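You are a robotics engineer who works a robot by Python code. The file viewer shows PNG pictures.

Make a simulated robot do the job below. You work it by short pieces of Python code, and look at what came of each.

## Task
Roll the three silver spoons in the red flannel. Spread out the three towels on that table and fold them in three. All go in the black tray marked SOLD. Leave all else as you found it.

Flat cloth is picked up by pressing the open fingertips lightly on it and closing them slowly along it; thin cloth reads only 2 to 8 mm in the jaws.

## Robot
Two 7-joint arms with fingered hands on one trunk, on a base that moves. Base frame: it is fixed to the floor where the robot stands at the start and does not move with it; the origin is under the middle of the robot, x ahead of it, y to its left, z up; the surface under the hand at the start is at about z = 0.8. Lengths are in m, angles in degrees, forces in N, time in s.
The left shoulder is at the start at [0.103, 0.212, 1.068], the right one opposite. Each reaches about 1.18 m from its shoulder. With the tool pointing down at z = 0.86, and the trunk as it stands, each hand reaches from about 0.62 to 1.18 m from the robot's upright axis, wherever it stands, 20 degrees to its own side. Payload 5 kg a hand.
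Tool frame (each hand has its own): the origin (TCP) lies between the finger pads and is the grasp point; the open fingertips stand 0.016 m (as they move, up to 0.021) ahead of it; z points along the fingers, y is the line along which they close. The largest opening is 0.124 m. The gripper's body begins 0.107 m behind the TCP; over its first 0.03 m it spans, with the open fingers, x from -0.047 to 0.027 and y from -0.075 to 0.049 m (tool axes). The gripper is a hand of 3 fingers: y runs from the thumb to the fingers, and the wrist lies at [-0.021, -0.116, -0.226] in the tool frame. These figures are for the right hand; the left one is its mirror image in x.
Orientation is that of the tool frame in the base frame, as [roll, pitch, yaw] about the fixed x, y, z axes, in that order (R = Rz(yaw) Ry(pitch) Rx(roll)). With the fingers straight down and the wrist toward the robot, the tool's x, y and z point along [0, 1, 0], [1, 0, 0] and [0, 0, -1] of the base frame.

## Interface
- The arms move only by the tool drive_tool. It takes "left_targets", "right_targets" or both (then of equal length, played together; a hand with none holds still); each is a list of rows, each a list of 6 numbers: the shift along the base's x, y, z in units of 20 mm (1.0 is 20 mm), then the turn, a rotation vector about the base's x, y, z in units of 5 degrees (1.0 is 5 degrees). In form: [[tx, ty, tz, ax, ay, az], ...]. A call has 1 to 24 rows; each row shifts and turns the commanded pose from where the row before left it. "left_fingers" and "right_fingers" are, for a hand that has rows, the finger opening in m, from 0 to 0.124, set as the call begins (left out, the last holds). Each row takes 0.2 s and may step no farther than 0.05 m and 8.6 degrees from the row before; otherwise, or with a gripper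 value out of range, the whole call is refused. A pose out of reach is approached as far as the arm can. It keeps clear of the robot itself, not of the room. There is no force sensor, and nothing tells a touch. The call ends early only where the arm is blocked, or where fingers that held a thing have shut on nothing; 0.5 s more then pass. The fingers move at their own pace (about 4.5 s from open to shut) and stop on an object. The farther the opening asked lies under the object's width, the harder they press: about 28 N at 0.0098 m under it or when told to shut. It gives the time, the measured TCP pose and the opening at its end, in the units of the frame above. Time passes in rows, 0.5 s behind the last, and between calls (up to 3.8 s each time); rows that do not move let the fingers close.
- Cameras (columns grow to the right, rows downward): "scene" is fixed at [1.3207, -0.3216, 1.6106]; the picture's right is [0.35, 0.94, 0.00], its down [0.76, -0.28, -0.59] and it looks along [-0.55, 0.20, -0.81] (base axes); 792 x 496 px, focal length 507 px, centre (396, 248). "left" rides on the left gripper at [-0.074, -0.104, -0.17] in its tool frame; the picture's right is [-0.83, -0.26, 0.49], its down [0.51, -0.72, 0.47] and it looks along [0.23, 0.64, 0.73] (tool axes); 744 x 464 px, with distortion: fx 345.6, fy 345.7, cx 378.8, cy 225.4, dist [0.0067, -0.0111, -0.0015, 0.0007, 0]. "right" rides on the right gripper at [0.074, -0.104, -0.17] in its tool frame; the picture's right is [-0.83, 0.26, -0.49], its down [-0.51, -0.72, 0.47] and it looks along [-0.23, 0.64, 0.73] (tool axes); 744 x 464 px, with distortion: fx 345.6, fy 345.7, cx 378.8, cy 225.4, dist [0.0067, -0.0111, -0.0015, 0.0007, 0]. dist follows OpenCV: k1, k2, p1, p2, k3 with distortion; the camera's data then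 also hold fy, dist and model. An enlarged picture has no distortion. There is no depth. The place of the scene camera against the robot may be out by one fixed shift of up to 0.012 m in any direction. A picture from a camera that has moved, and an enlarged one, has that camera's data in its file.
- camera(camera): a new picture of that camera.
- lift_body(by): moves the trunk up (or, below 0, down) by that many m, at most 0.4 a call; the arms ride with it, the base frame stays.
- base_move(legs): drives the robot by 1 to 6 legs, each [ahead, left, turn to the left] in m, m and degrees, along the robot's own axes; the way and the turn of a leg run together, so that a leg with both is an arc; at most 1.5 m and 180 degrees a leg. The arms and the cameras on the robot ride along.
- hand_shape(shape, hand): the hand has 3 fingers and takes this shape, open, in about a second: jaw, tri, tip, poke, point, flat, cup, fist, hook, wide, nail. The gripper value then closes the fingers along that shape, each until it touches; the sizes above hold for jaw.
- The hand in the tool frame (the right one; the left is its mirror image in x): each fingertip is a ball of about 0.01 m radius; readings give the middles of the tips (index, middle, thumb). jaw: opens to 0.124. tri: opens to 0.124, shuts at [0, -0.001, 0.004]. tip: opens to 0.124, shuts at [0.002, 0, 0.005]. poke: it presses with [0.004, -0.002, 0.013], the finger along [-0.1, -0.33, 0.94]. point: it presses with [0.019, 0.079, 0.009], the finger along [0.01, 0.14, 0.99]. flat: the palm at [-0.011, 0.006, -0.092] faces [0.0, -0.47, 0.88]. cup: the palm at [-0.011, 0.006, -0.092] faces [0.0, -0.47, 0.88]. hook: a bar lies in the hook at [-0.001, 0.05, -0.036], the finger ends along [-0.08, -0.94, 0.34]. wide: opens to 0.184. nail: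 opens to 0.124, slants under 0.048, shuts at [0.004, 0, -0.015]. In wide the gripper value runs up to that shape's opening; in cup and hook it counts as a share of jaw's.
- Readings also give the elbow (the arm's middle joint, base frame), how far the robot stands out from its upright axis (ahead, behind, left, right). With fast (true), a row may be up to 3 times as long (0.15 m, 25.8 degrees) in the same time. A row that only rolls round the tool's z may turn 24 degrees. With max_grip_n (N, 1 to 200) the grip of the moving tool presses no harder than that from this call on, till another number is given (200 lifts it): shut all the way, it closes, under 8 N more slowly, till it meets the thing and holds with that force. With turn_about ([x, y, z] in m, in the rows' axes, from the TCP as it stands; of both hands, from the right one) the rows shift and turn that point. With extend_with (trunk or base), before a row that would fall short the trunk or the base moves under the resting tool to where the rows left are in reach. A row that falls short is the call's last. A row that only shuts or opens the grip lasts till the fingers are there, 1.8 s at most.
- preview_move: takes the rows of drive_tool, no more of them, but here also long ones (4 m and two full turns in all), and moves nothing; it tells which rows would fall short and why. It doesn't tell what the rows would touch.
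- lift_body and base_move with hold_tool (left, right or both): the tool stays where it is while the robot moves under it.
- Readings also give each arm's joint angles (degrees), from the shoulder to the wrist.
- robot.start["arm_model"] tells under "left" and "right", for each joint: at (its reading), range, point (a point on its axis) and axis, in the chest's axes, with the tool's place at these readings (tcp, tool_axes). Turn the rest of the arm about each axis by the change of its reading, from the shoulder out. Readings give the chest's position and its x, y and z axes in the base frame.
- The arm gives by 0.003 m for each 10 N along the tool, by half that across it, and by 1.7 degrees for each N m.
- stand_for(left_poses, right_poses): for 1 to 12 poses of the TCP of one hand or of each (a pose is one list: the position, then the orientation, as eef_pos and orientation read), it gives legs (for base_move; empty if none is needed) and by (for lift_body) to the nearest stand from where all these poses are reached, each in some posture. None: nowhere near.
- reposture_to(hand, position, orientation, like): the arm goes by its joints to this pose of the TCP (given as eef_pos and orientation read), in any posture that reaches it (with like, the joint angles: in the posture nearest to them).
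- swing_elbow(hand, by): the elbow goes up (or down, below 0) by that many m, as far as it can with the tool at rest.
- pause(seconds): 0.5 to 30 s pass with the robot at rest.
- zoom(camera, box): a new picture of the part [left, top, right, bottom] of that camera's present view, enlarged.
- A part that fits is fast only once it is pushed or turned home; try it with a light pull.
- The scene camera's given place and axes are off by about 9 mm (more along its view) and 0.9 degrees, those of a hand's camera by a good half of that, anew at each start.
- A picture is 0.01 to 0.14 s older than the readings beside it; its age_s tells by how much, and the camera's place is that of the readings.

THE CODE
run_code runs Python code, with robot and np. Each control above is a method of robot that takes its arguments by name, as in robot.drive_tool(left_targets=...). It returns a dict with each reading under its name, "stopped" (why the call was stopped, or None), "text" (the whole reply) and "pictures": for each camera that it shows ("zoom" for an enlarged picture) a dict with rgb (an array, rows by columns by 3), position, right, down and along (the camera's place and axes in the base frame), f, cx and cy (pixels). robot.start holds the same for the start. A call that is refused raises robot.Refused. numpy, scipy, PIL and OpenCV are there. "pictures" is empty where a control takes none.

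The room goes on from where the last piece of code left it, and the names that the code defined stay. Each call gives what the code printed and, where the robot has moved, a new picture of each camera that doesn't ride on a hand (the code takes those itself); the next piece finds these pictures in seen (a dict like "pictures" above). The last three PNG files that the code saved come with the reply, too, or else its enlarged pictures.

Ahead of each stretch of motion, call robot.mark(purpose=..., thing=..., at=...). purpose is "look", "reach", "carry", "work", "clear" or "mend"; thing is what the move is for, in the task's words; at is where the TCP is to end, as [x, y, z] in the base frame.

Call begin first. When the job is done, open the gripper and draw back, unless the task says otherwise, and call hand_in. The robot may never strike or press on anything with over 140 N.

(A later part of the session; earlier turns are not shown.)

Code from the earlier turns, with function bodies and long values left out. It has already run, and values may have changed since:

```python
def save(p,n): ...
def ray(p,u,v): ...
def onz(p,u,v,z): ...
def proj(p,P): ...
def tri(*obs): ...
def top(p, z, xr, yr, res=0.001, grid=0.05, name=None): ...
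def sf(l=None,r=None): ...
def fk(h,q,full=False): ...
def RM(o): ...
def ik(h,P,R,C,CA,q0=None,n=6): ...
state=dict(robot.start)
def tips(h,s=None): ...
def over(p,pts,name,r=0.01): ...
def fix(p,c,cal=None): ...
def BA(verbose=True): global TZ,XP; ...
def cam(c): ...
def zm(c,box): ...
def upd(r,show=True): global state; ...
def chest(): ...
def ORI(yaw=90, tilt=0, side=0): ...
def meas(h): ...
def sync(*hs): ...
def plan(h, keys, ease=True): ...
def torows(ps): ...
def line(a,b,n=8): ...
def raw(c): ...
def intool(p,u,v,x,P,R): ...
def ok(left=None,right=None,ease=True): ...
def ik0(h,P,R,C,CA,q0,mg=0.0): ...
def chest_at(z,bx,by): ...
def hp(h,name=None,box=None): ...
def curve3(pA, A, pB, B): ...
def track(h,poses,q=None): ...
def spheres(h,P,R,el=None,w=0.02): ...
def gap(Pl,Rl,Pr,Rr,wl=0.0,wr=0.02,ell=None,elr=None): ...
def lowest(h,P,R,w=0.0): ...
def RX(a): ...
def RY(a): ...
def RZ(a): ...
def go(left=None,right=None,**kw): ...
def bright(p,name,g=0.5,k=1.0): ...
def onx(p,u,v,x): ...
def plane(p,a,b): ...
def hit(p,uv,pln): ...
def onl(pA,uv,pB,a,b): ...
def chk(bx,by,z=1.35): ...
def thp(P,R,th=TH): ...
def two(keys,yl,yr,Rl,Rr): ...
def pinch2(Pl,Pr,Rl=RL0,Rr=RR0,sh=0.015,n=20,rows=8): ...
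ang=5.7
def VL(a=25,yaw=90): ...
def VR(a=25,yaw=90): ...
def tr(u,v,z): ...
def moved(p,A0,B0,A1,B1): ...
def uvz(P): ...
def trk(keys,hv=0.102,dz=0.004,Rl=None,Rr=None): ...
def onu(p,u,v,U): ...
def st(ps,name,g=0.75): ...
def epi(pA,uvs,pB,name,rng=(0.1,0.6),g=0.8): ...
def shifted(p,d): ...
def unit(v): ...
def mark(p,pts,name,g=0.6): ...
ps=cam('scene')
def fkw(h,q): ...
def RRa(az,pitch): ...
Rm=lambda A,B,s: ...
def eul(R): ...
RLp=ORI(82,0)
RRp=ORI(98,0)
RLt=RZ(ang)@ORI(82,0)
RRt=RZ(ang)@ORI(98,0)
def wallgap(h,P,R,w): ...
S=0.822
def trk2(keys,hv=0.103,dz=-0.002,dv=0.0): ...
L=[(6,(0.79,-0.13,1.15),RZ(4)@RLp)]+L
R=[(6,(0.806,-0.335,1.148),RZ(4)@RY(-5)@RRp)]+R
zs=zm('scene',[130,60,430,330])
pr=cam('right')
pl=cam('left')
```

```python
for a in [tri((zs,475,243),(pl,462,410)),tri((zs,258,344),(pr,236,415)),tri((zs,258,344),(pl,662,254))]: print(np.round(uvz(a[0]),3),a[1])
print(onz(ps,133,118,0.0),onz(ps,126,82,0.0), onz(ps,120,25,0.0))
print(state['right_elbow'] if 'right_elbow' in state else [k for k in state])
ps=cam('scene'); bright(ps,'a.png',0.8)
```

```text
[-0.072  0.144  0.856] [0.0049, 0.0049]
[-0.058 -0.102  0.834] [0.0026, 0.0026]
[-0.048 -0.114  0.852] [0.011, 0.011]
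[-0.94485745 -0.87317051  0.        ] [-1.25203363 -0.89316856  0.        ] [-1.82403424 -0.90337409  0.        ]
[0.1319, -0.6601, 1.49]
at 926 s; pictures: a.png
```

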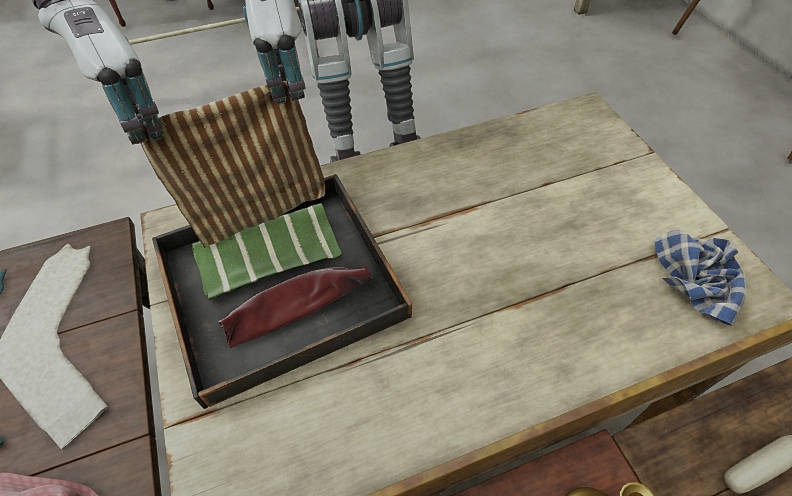

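```python
S=0.822
robot.mark(purpose='work',thing='brown towel',at=tr(0.049,0.103,S+0.145).round(3).tolist())
L,R=trk2([(3,-0.064,S+0.272,0,-8),(6,-0.05,S+0.252,0,-6),(15,0.04,S+0.165,0,-2),(18,0.047,S+0.146,0,0)],dz=0.004,dv=-0.003)
if ok(left=L,right=R): r=go(left=L,right=R)
zs=zm('scene',[130,100,430,350]); pr=cam('right'); pl=cam('left'); bright(zs,'a.png',0.8); st([pl,pr],'b.png')
```

```text
t 929.5 stopped None
  left [0.7511, -0.2625, 0.9679] [-180.0, 0.3, 87.7] w 0.0037 q [102, 1, -106, 100, 47, -83, 106] el [0.68, 0.19, 1.31]
  right [0.771, -0.4669, 0.9737] [-180.0, 0.4, 103.6] w 0.0026 q [42, 83, -41, 112, 67, -44, 19] el [0.26, -0.68, 1.28]
   err left [ 0.3 -0.8 -0.1] [-0.3  0.  -0. ] tips [[0.7614, -0.2708, 0.9626], [0.7597, -0.247, 0.9641], [0.7426, -0.2634, 0.9658]]
   err right [-0.3 -0.2  1.7] [-0.4 -0.1 -0.1] tips [[0.7787, -0.4562, 0.9685], [0.7813, -0.4799, 0.9708], [0.7621, -0.4683, 0.971]]
at 930 s; pictures: scene, a.png, b.png
```

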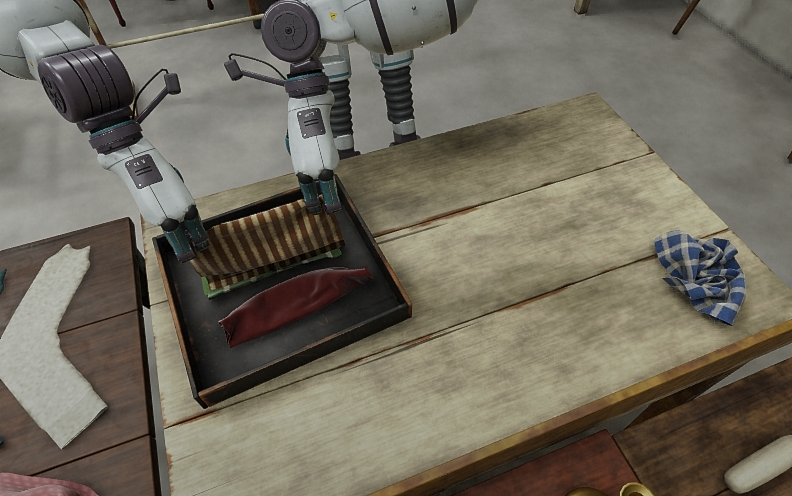

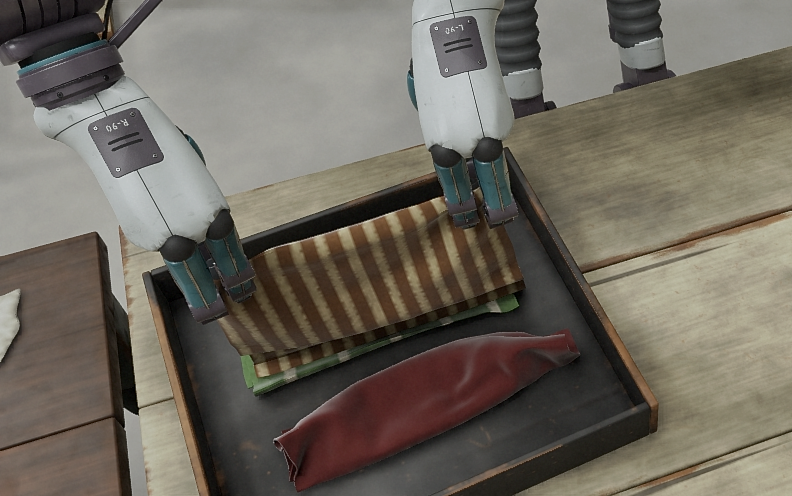

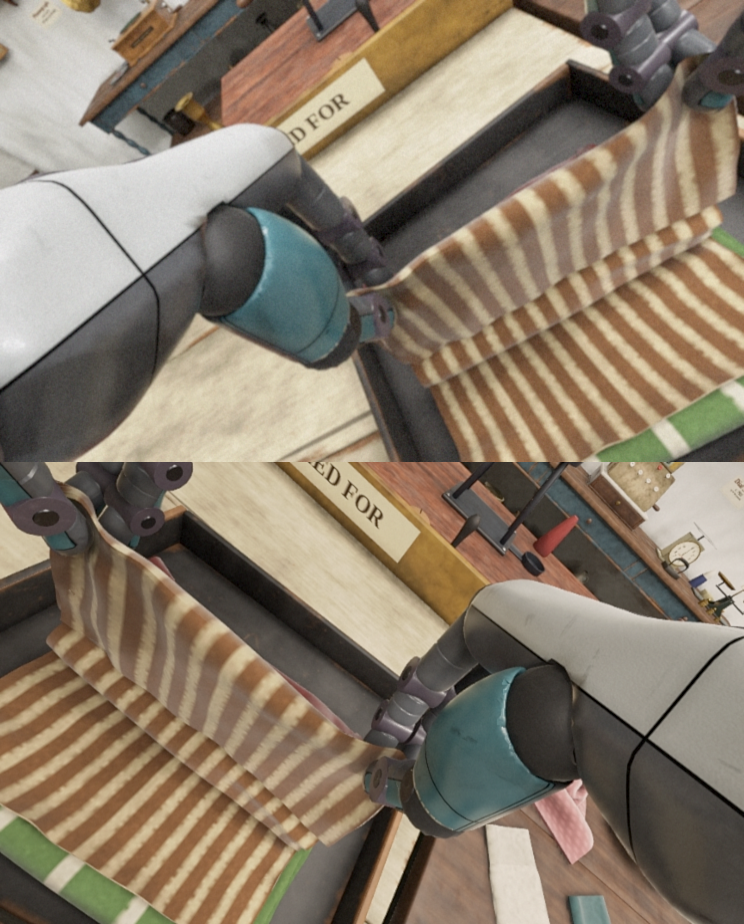

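```python
zl=zm('left',[400,170,744,464]); zr=zm('right',[0,130,360,464]); z2=zm('scene',[175,225,255,305]); z3=zm('scene',[300,195,370,265])
bright(zl,'a.png',0.8); bright(zr,'b.png',0.8); st([z2,z3],'c.png')
U=lambda P: np.round(uvz(P),3)
print('edge',[U(onz(pl,*uv,0.823)) for uv in [(600,449),(744,374)]],[U(onz(pr,*uv,0.823)) for uv in [(20,350),(180,445)]])
print('band top R',U(tri((pl,718,206),(pr,303,372))[0]),'band low R',U(tri((pl,722,226),(pr,300,392))[0]))
print('band top L',U(tri((pl,420,365),(pr,62,162))[0]),'band low L',U(tri((pl,425,385),(pr,47,180))[0]))
print('short R',U(tri((pl,728,200),(pr,330,385))[0]))
```

```text
edge [array([-0.056,  0.045,  0.823]), array([-0.061, -0.055,  0.823])] [array([-0.054,  0.055,  0.823]), array([-0.053, -0.065,  0.823])]
band top R [ 0.013 -0.101  0.888] band low R [ 0.014 -0.12   0.837]
band top L [0.04  0.117 0.877] band low L [0.035 0.13  0.845]
short R [ 0.03  -0.14   0.834]
at 930 s; pictures: a.png, b.png, c.png
```

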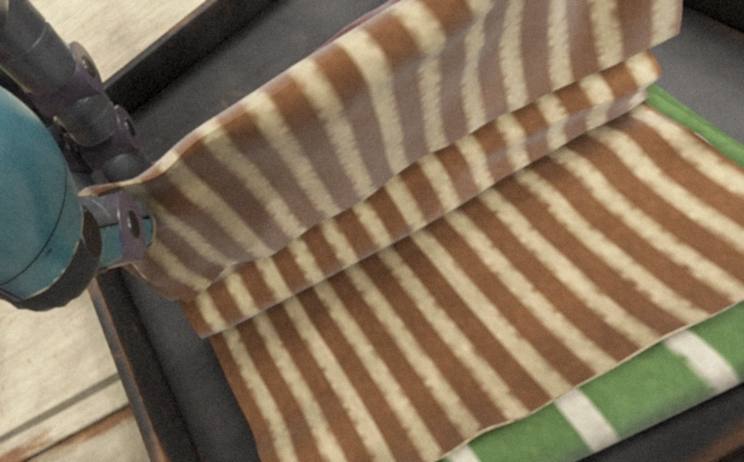

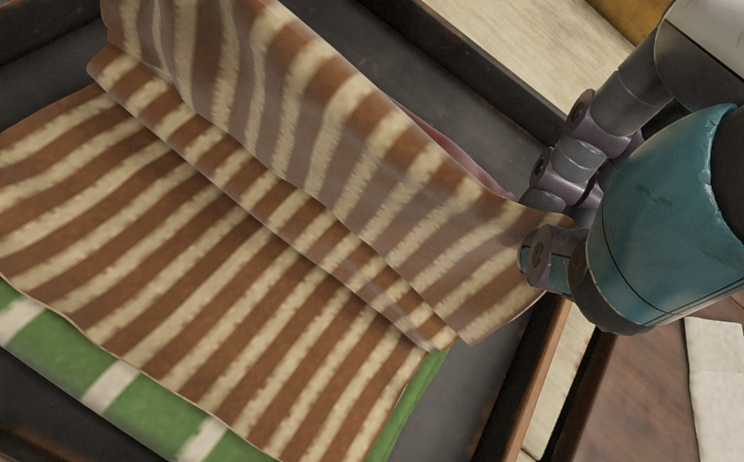

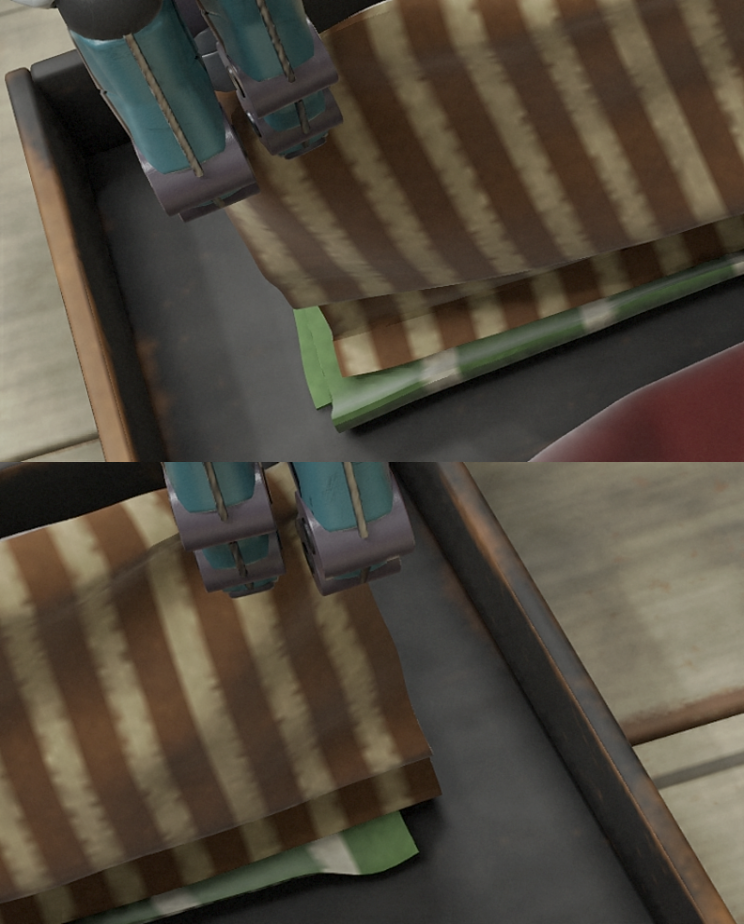

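```python
robot.mark(purpose='mend',thing='brown towel',at=tr(-0.082,0.10,S+0.28).round(3).tolist())
L,R=trk2([(4,0.02,S+0.215,0,-3),(8,-0.045,S+0.275,0,-7),(12,-0.079,S+0.282,0,-8)],dz=0.004,dv=-0.007)
if ok(left=L,right=R): r=go(left=L,right=R)
```

```text
t 933.2 stopped None
  left [0.6253, -0.2784, 1.1034] [179.7, -0.3, 87.6] w 0.0037 q [107, -3, -94, 114, 57, -101, 113] el [0.68, 0.16, 1.36]
  right [0.645, -0.4825, 1.1105] [172.1, 1.2, 103.7] w 0.0026 q [46, 115, -50, 131, 76, -20, 24] el [0.13, -0.65, 1.51]
   err left [-0.6 -0.2 -0.6] [ 0.3 -0.3 -0.1] tips [[0.6356, -0.2867, 1.0981], [0.634, -0.2628, 1.0998], [0.6168, -0.2792, 1.1012]]
   err right [-1.3  0.7  2.5] [-0.1  0.   0.1] tips [[0.6533, -0.4717, 1.1066], [0.6557, -0.4954, 1.1088], [0.6365, -0.4838, 1.1066]]
at 933 s; pictures: scene
```

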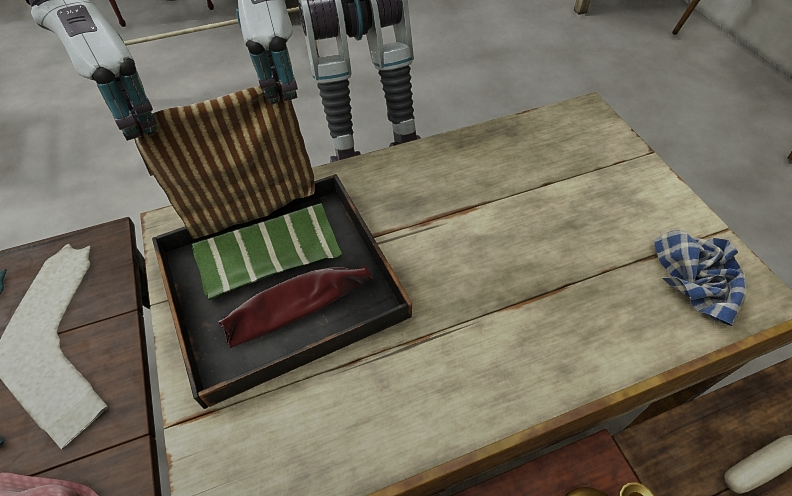

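```python
zs=zm('scene',[130,60,430,330]); pr=cam('right'); pl=cam('left'); bright(zs,'a.png',0.8); zl=zm('left',[400,170,744,464]); zr=zm('right',[0,130,360,464]); st([zl,zr],'b.png')
```

```text
at 935 s; pictures: a.png, b.png
```

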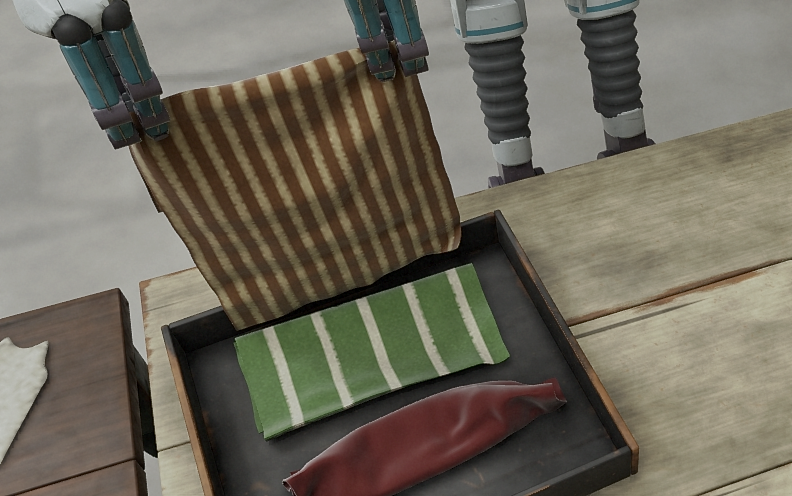

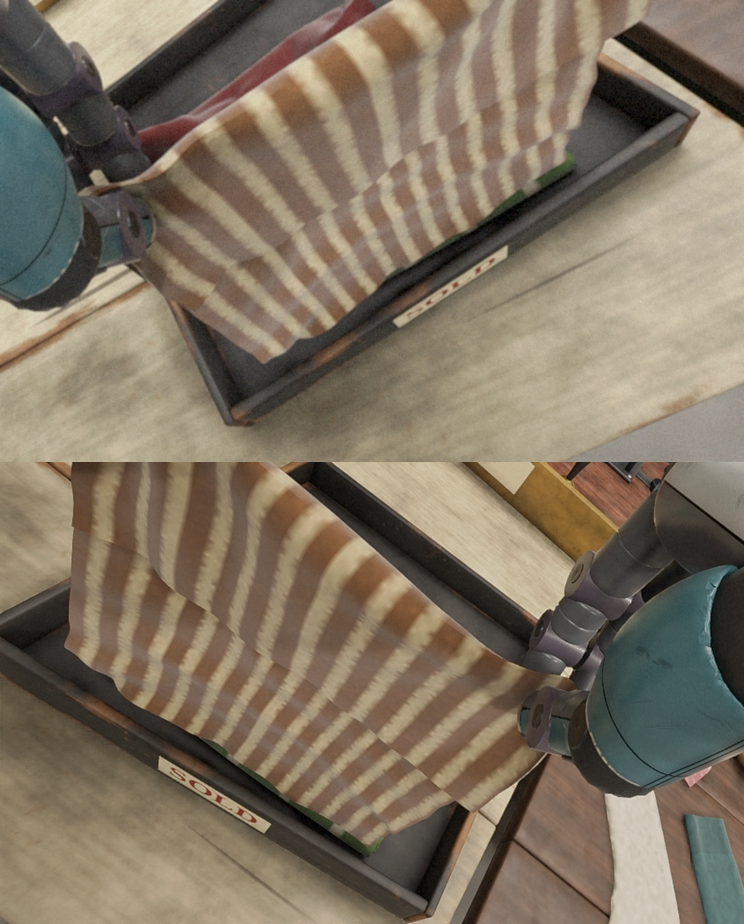

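```python
robot.mark(purpose='work',thing='brown towel',at=tr(0.06,0.096,S+0.148).round(3).tolist())
L,R=trk2([(2,-0.074,S+0.268,0,-7),(5,-0.052,S+0.25,0,-6),(14,0.052,S+0.163,0,-1),(17,0.061,S+0.149,0,0)],dz=0.003,dv=-0.005)
if ok(left=L,right=R): r=go(left=L,right=R)
zs=zm('scene',[150,170,400,350]); zl=zm('left',[400,170,744,464]); zr=zm('right',[0,130,360,464]); bright(zs,'a.png',0.8); st([zl,zr],'b.png')
```

```text
t 938.7 stopped None
  left [0.7651, -0.2628, 0.9713] [179.8, -0.2, 87.6] w 0.0037 q [100, 2, -104, 99, 46, -84, 102] el [0.68, 0.19, 1.3]
  right [0.7848, -0.4667, 0.9758] [179.9, 0.0, 103.8] w 0.0026 q [44, 81, -42, 110, 68, -46, 18] el [0.27, -0.68, 1.27]
   err left [ 0.1 -0.5  0.3] [ 0.2 -0.2 -0.1] tips [[0.7754, -0.2711, 0.966], [0.7738, -0.2472, 0.9677], [0.7566, -0.2636, 0.9692]]
   err right [-0.6  0.6  1.8] [ 0.  -0.1  0.1] tips [[0.7925, -0.456, 0.9707], [0.7952, -0.4796, 0.9728], [0.7759, -0.4681, 0.9731]]
at 939 s; pictures: scene, a.png, b.png
```

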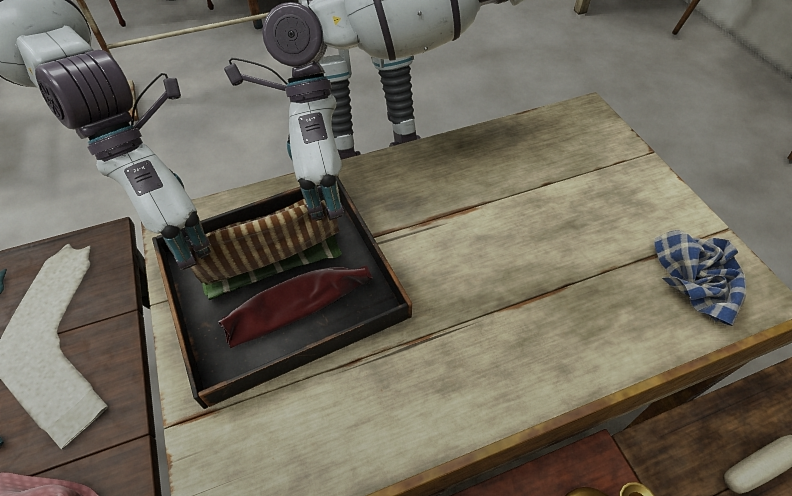

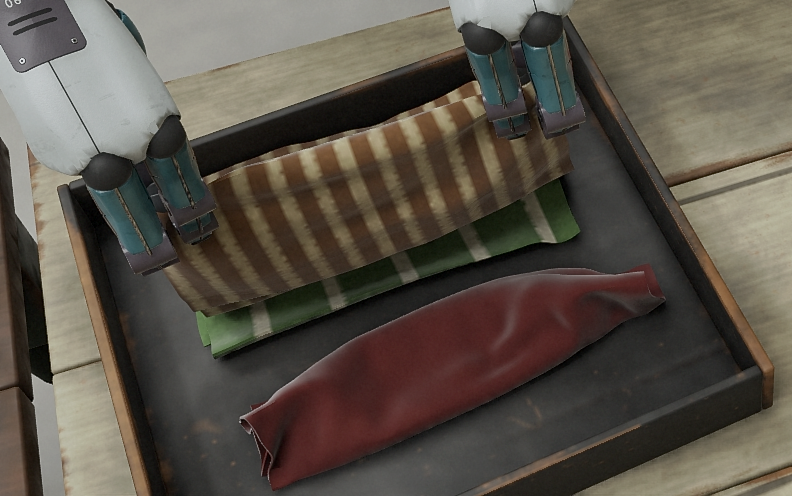

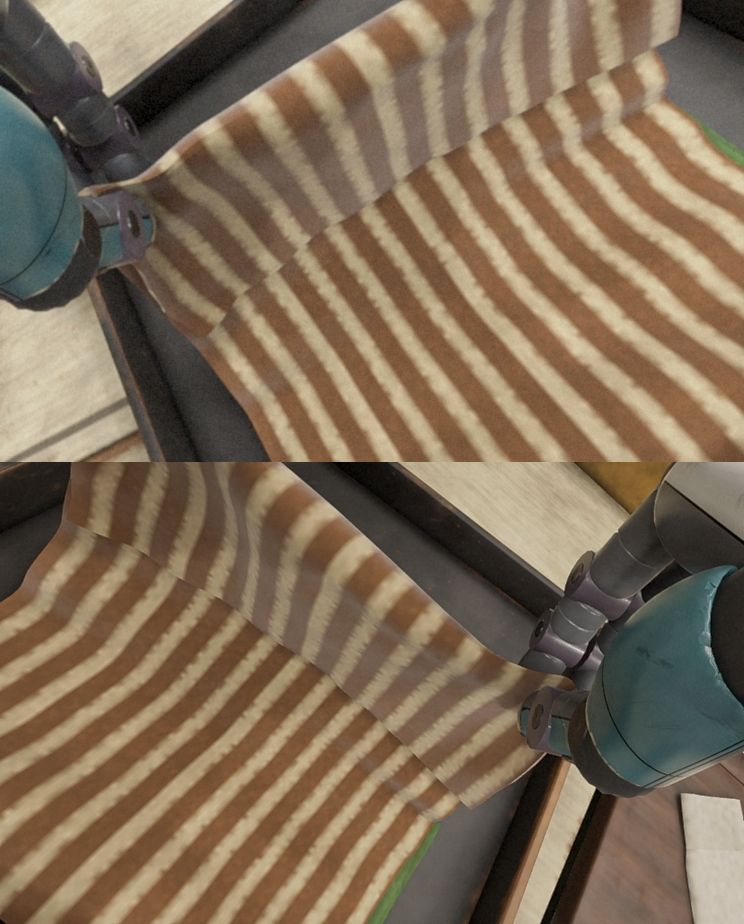

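```python
L,R=trk2([(3,0.072,S+0.125,0,0),(6,0.066,S+0.103,-1,-2),(11,0.015,S+0.082,-3,-6),(15,-0.03,S+0.06,-6,-10)],dz=0.001,dv=-0.004)
robot.mark(purpose='work',thing='brown towel',at=tr(-0.06,0.099,S+0.042).round(3).tolist())
if ok(left=L,right=R): r=go(left=L,right=R)
zs=zm('scene',[150,170,400,350]); zl=zm('left',[400,120,744,464]); zr=zm('right',[0,100,360,464]); bright(zs,'a.png',0.8); st([zl,zr],'b.png')
z2=zm('scene',[175,225,255,305]); z3=zm('scene',[300,195,370,265]); st([z2,z3],'c.png')
```

```text
t 942.5 stopped None
  left [0.6744, -0.2713, 0.8819] [174.0, -1.1, 87.7] w 0.0037 q [89, -2, -108, 104, 30, -94, 112] el [0.66, 0.16, 1.2]
  right [0.6935, -0.4747, 0.8854] [170.0, 1.3, 103.6] w 0.0026 q [27, 92, -50, 118, 19, -18, 64] el [0.22, -0.69, 1.34]
   err left [ 0.1 -0.9 -0.1] [ 0.3 -0.1 -0. ] tips [[0.6852, -0.2796, 0.8776], [0.6834, -0.2557, 0.8794], [0.6661, -0.2721, 0.8789]]
   err right [-1.3  0.7  2.4] [ 0.1 -0.1  0. ] tips [[0.7019, -0.4639, 0.8819], [0.7042, -0.4876, 0.884], [0.6852, -0.476, 0.8812]]
at 943 s; pictures: scene, a.png, b.png, c.png
```

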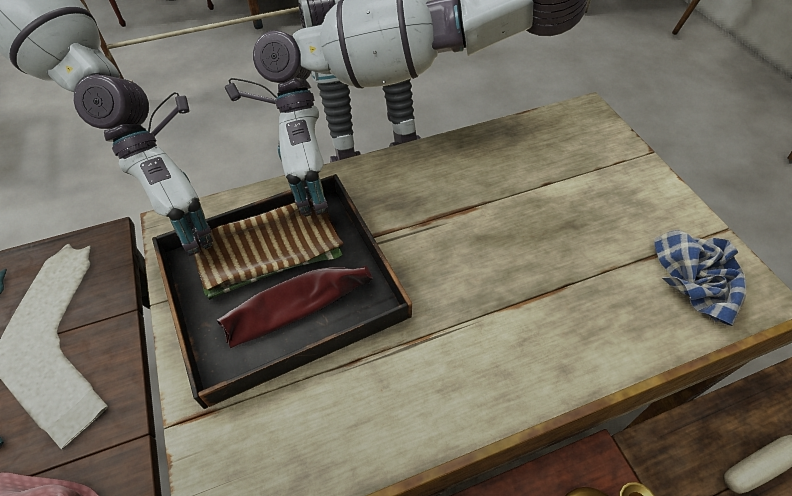

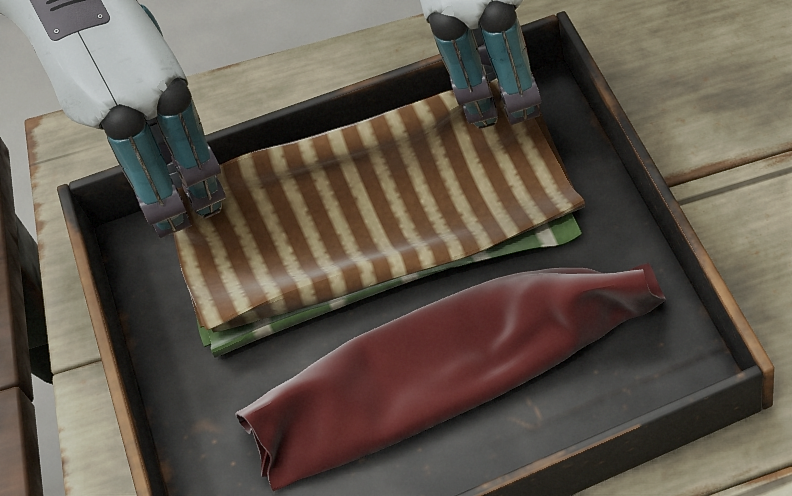

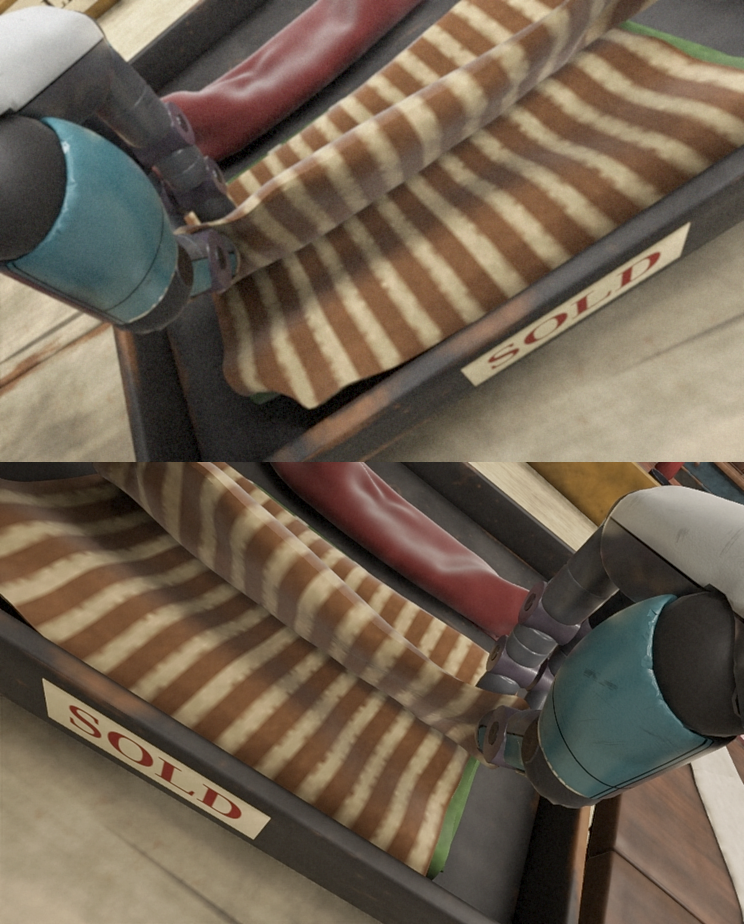

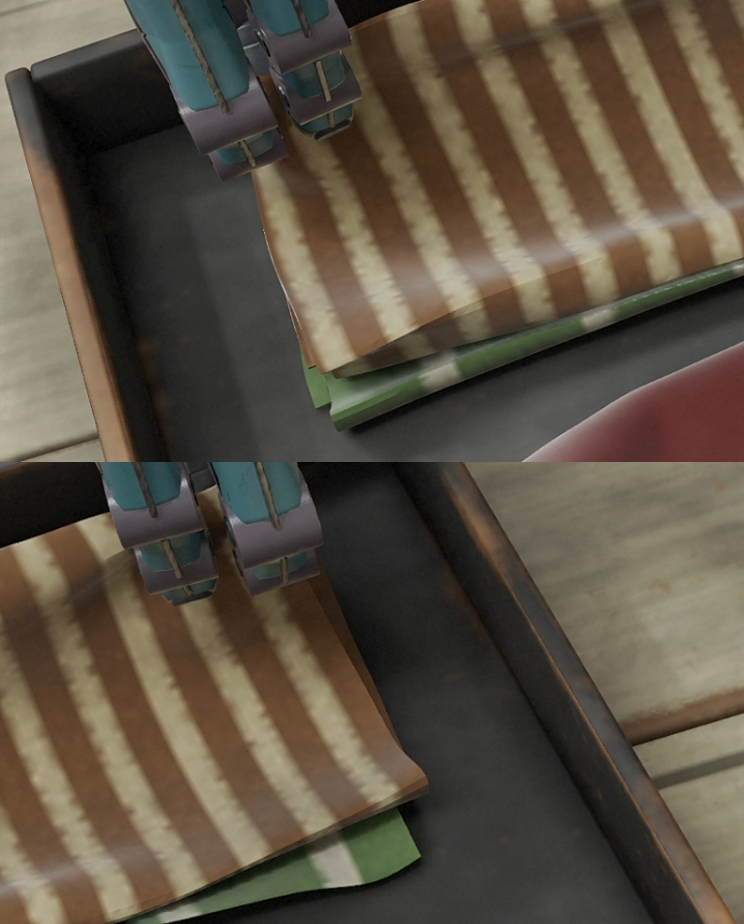

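```python
L,R=trk2([(3,-0.05,S+0.048,-6,-12),(6,-0.062,S+0.043,-6,-13)],dz=-0.001,dv=-0.004)
print([wallgap('left',P,R_,0.0) for n,P,R_ in L],[wallgap('right',P,R_,0.0) for n,P,R_ in R])
if ok(left=L,right=R): r=go(left=L,right=R)
zs=zm('scene',[150,170,400,350]); zl=zm('left',[300,120,744,464]); zr=zm('right',[0,100,440,464]); bright(zs,'a.png',0.8); st([zl,zr],'b.png')
z2=zm('scene',[175,225,255,305]); z3=zm('scene',[300,195,370,265]); st([z2,z3],'c.png')
```

```text
[0.0252, 0.0136] [0.0224, 0.0106]
t 944.2 stopped None
  left [0.6423, -0.2743, 0.8648] [174.1, -1.1, 87.7] w 0.0037 q [81, -2, -105, 105, 23, -99, 108] el [0.64, 0.17, 1.15]
  right [0.6628, -0.4788, 0.8661] [167.2, 2.0, 103.4] w 0.0026 q [30, 94, -60, 119, -13, -17, 94] el [0.22, -0.69, 1.36]
   err left [-0.2 -0.8 -0.2] [ 0.3  0.  -0. ] tips [[0.6531, -0.2826, 0.8605], [0.6513, -0.2587, 0.8622], [0.634, -0.2751, 0.8618]]
   err right [-0.1 -0.3  2.1] [-0.2  0.  -0.1] tips [[0.6714, -0.468, 0.863], [0.6736, -0.4917, 0.8652], [0.6547, -0.4801, 0.8614]]
at 944 s; pictures: scene, a.png, b.png, c.png
```

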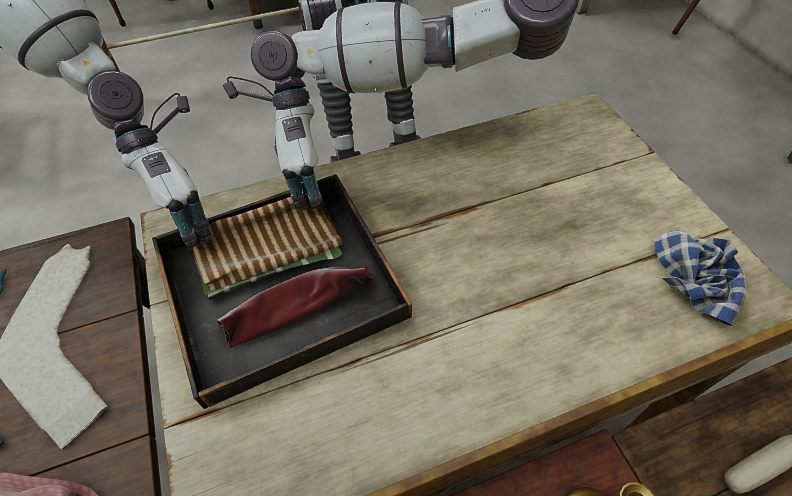

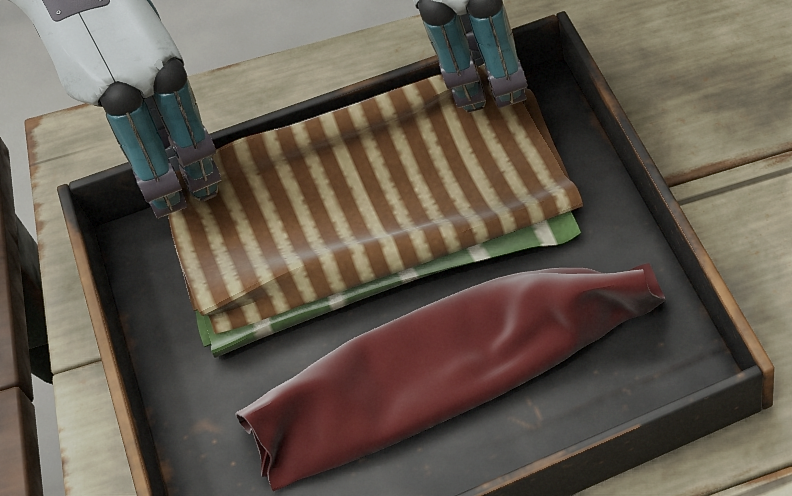

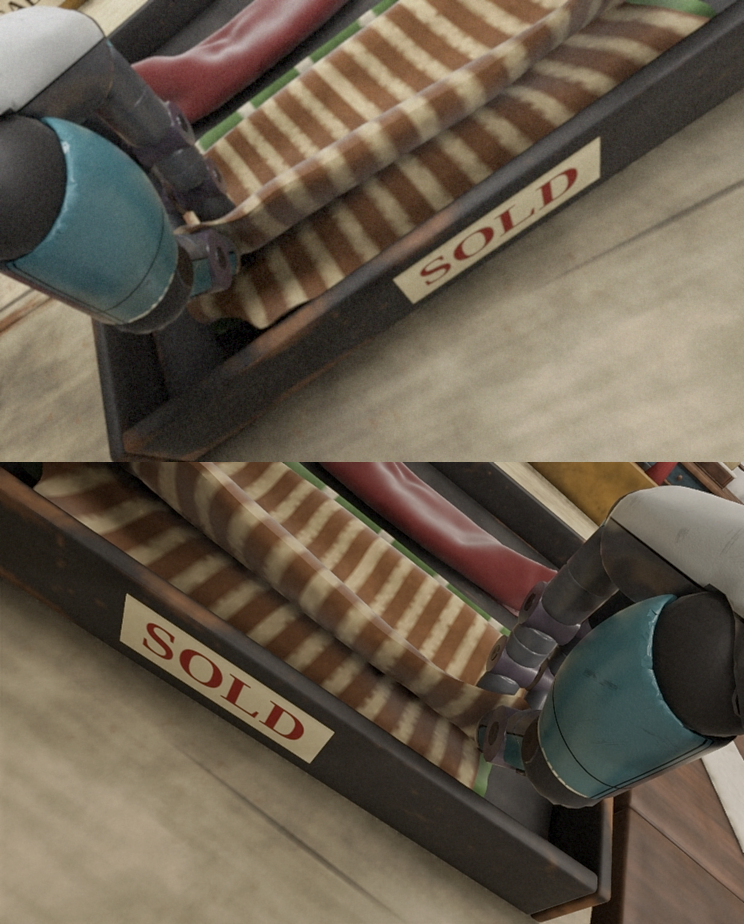

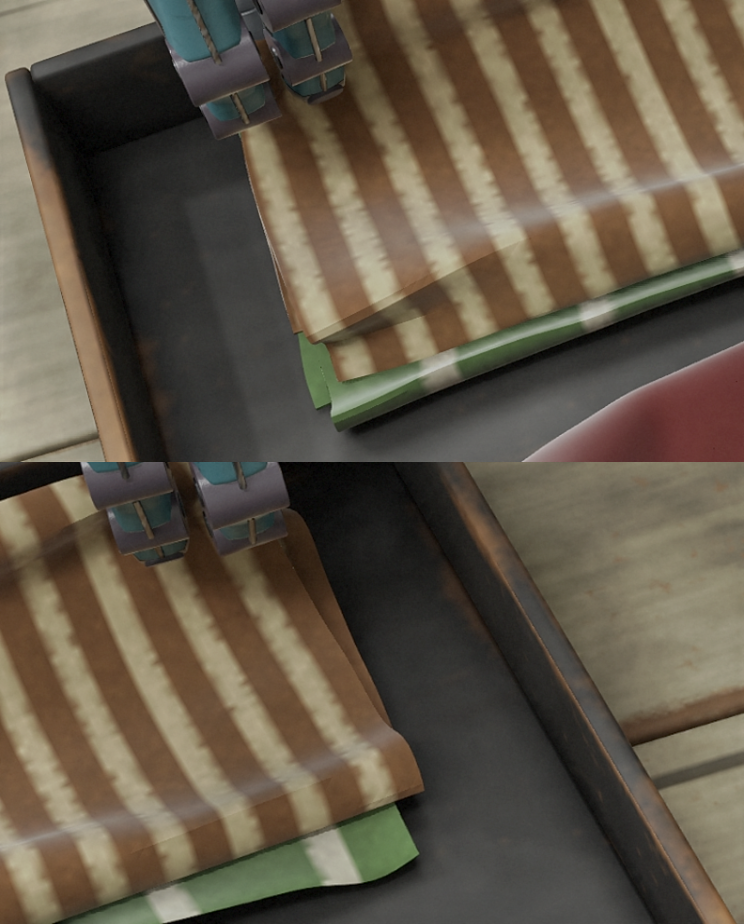

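```python
L1,R1=trk2([(3,-0.060,S+0.045,-6,-13)],dz=-0.001,dv=-0.004)
L2,R2=trk2([(7,-0.063,S+0.066,-6,-13)],hv=0.122,dz=-0.001,dv=-0.004)
L3,R3=trk2([(12,-0.03,S+0.135,-2,-8)],hv=0.135,dz=-0.001,dv=-0.004)
L=L1+L2+L3; R=R1+R2+R3
print([wallgap('left',P,R_,0.018) for n,P,R_ in L],[wallgap('right',P,R_,0.018) for n,P,R_ in R])
robot.mark(purpose='clear',thing='brown towel',at=L[-1][1].round(3).tolist())
if ok(left=L,right=R): r=go(left=L,right=R,lf=0.018,rf=0.018)
zs=zm('scene',[150,170,400,350]); zl=zm('left',[300,120,744,464]); zr=zm('right',[0,100,440,464]); bright(zs,'a.png',0.8); st([zl,zr],'b.png')
```

```text
[0.0086, 0.0232, 0.0937] [0.0072, 0.021, 0.0923]
t 947.7 stopped None
  left [0.6706, -0.239, 0.9558] [178.0, -0.5, 87.6] w 0.0183 q [87, 4, -97, 112, 33, -100, 103] el [0.66, 0.22, 1.19]
  right [0.6969, -0.5072, 0.9574] [172.1, 1.2, 103.6] w 0.0187 q [5, 107, -29, 119, 18, -10, 77] el [0.25, -0.67, 1.46]
   err left [-0.5 -0.5 -1.2] [ 0.2 -0.  -0.1] tips [[0.6881, -0.2483, 0.9517], [0.6906, -0.2239, 0.9518], [0.6514, -0.2381, 0.9506]]
   err right [-1.  -0.   1.4] [-0.1  0.  -0. ] tips [[0.7135, -0.494, 0.9545], [0.7201, -0.5182, 0.9557], [0.6775, -0.5118, 0.9509]]
at 948 s; pictures: scene, a.png, b.png
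```

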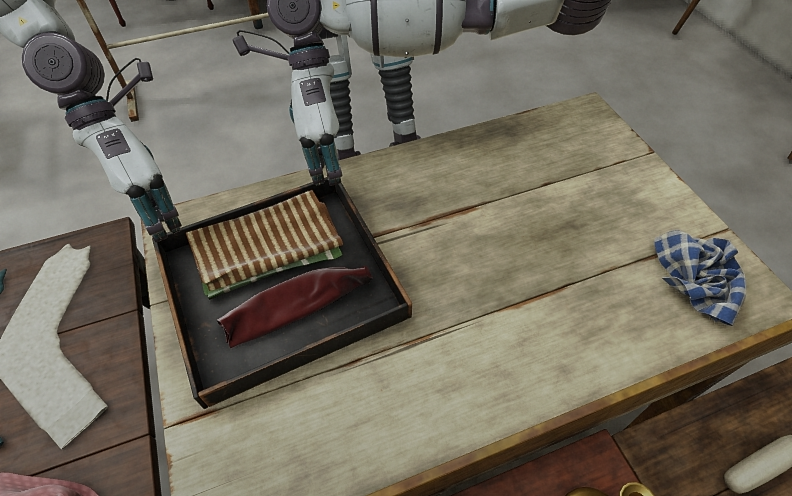

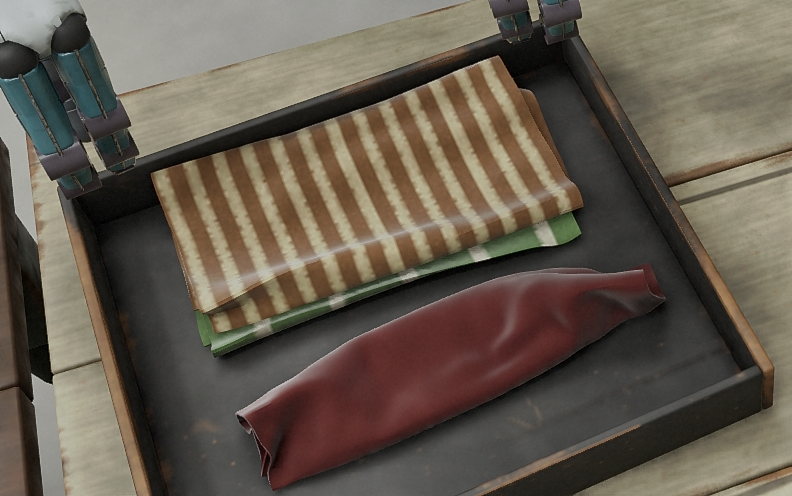

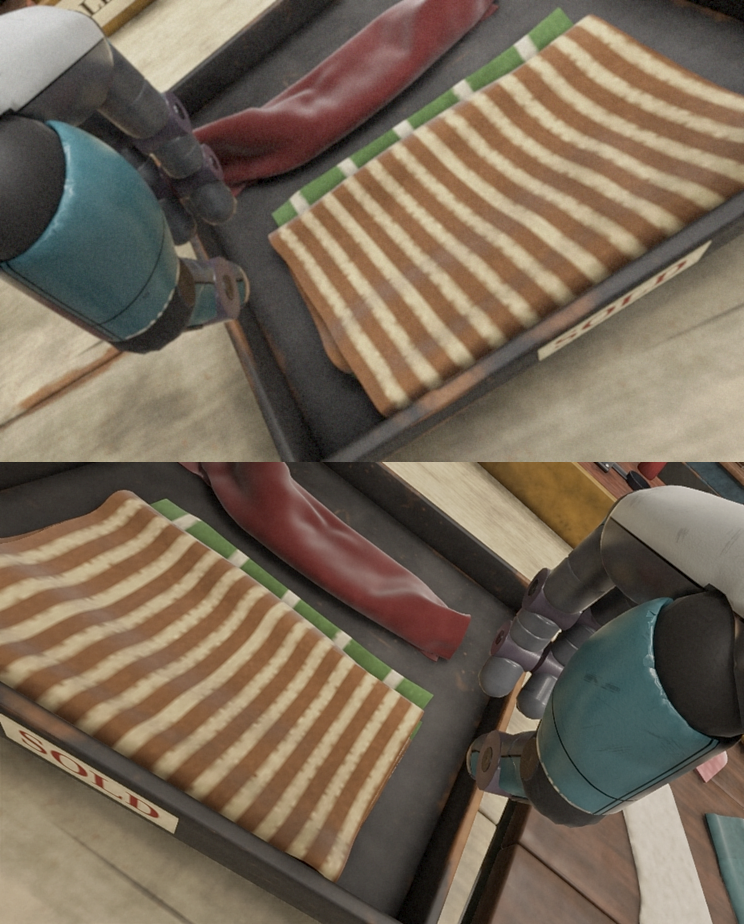

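```python
for nm,o in dict(NL=((zs,499,56),(zl,388,416)),NR=((zs,151,173),(zr,333,418)),FL=((zs,578,190),(zl,270,236),(zr,125,28)),FR=((zs,205,313),(zr,422,248),(zl,590,15))).items():
    X_,e=tri(*o); print(nm,U(X_),e)
zb=zm('scene',[640,215,770,340]); bright(zb,'a.png',0.8); top(zb,0.815,(0.88,1.16),(0.27,0.52),0.0004,name='b.png')
```

```text
NL [-0.1    0.123  0.84 ] [0.0017, 0.0017]
NR [-0.095 -0.127  0.848] [0.0006, 0.0006]
FL [0.034 0.131 0.831] [0.0015, 0.0016, 0.0017]
FR [ 0.025 -0.122  0.837] [0.0006, 0.0018, 0.0016]
at 948 s; pictures: a.png, b.png
```

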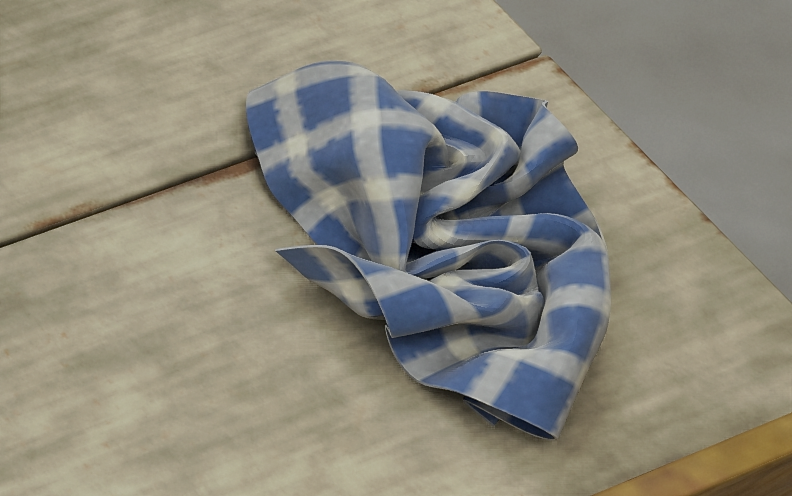

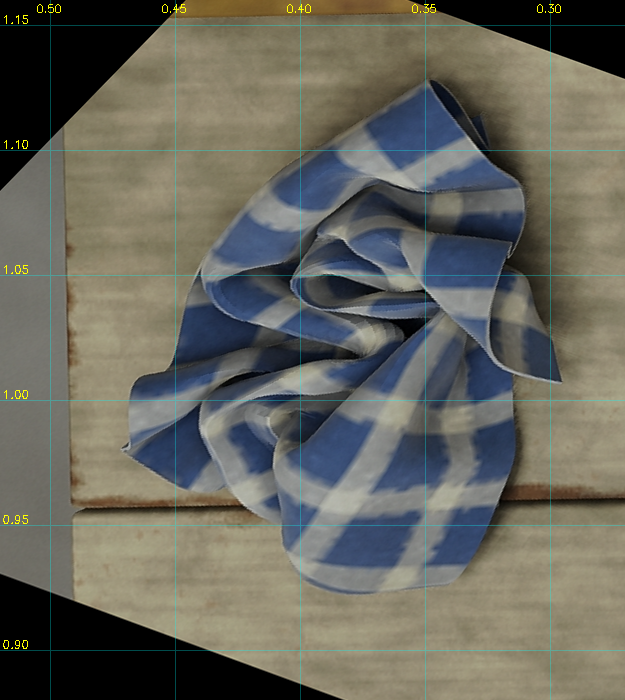

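```python
Rr=RZ(-25)@RX(35)@ORI(90,0); Rl=RZ(5)@RX(-45)@ORI(90,0)
L=[(5,(0.72,-0.10,1.0),RX(-8)@ORI(88,0)),(20,(0.80,0.42,1.02),Rl)]
R=[(5,(0.74,-0.40,1.0),RY(-8)@ORI(100,0)),(20,(0.955,0.205,0.925),Rr)]
pl_,pr_=plan('left',L),plan('right',R); print([float(gap(a[0],a[1],b[0],b[1],0.03,0.03)) for a,b in zip(pl_,pr_)])
robot.mark(purpose='reach',thing='blue towel corner',at=[0.955,0.205,0.925])
if ok(left=L,right=R): r=go(left=L,right=R,lf=0.03,rf=0.03)
pr=cam('right'); pl=cam('left'); bright(pr,'a.png',0.8); bright(pl,'b.png',0.8)
```

```text
[0.105, 0.112, 0.122, 0.134, 0.145, 0.155, 0.162, 0.166, 0.171, 0.176, 0.182, 0.188, 0.196, 0.204, 0.208, 0.201, 0.194, 0.189, 0.185, 0.183, 0.181]
t 955.7 stopped None
  left [0.7998, 0.4188, 1.0201] [-180.0, 44.8, 94.9] w 0.0286 q [81, 86, -87, 104, 127, -22, 6] el [0.27, 0.69, 1.32]
  right [0.954, 0.2051, 0.9272] [180.0, -35.0, 65.0] w 0.0297 q [63, 10, -65, 87, 9, -70, 104] el [0.57, -0.26, 1.04]
   err left [-0.2 -1.2  0.1] [ 0.2  0.  -0.1] tips [[0.8241, 0.4116, 1.023], [0.8246, 0.4285, 1.0053], [0.7744, 0.4141, 1.0175]]
   err right [-1.   0.1  2.2] [ 0. -0.  0.] tips [[0.9817, 0.2045, 0.928], [0.973, 0.1851, 0.9143], [0.9309, 0.2184, 0.925]]
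at 956 s; pictures: scene, a.png, b.png
```

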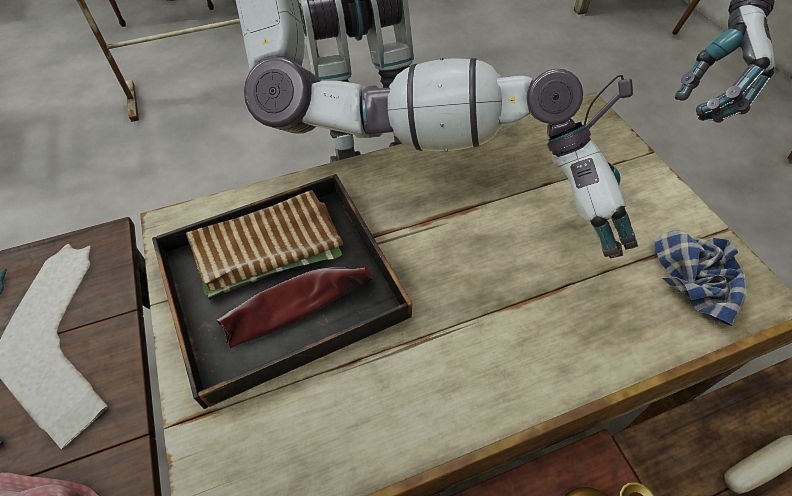

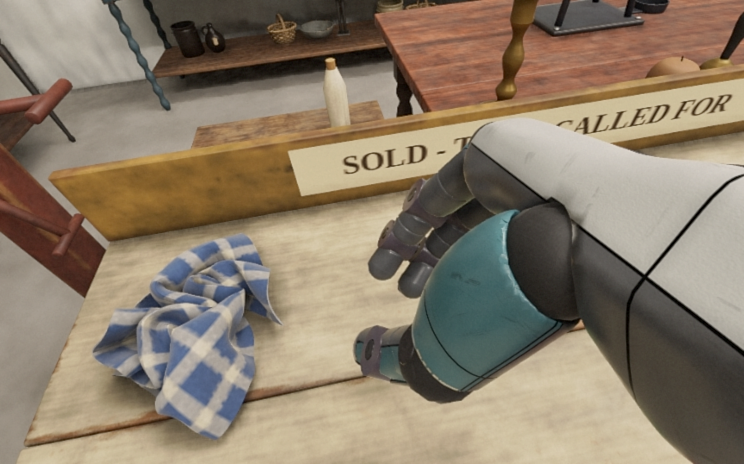

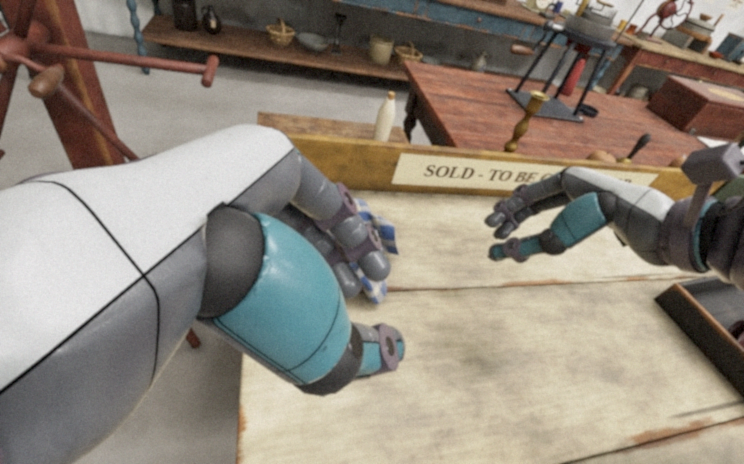

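```python
print('handle',tri((pl,210,70),(pr,42,103)),tri((pl,210,70),(pr,68,235)))
zr=zm('right',[150,215,330,345]); zb=zm('scene',[655,255,735,320]); zl=zm('left',[340,190,440,310])
bright(zr,'a.png',0.7); bright(zb,'b.png',0.7); bright(zl,'c.png',0.8)
print(tri((pr,282,324),(ps,668,278)))
```

```text
handle (array([1.3398, 0.595 , 0.9098]), [0.0021, 0.0021]) (array([1.1499, 0.5343, 0.9231]), [0.0693, 0.0693])
(array([1.0129, 0.2986, 0.8215]), [0.0023, 0.0023])
at 956 s; pictures: a.png, b.png, c.png
```

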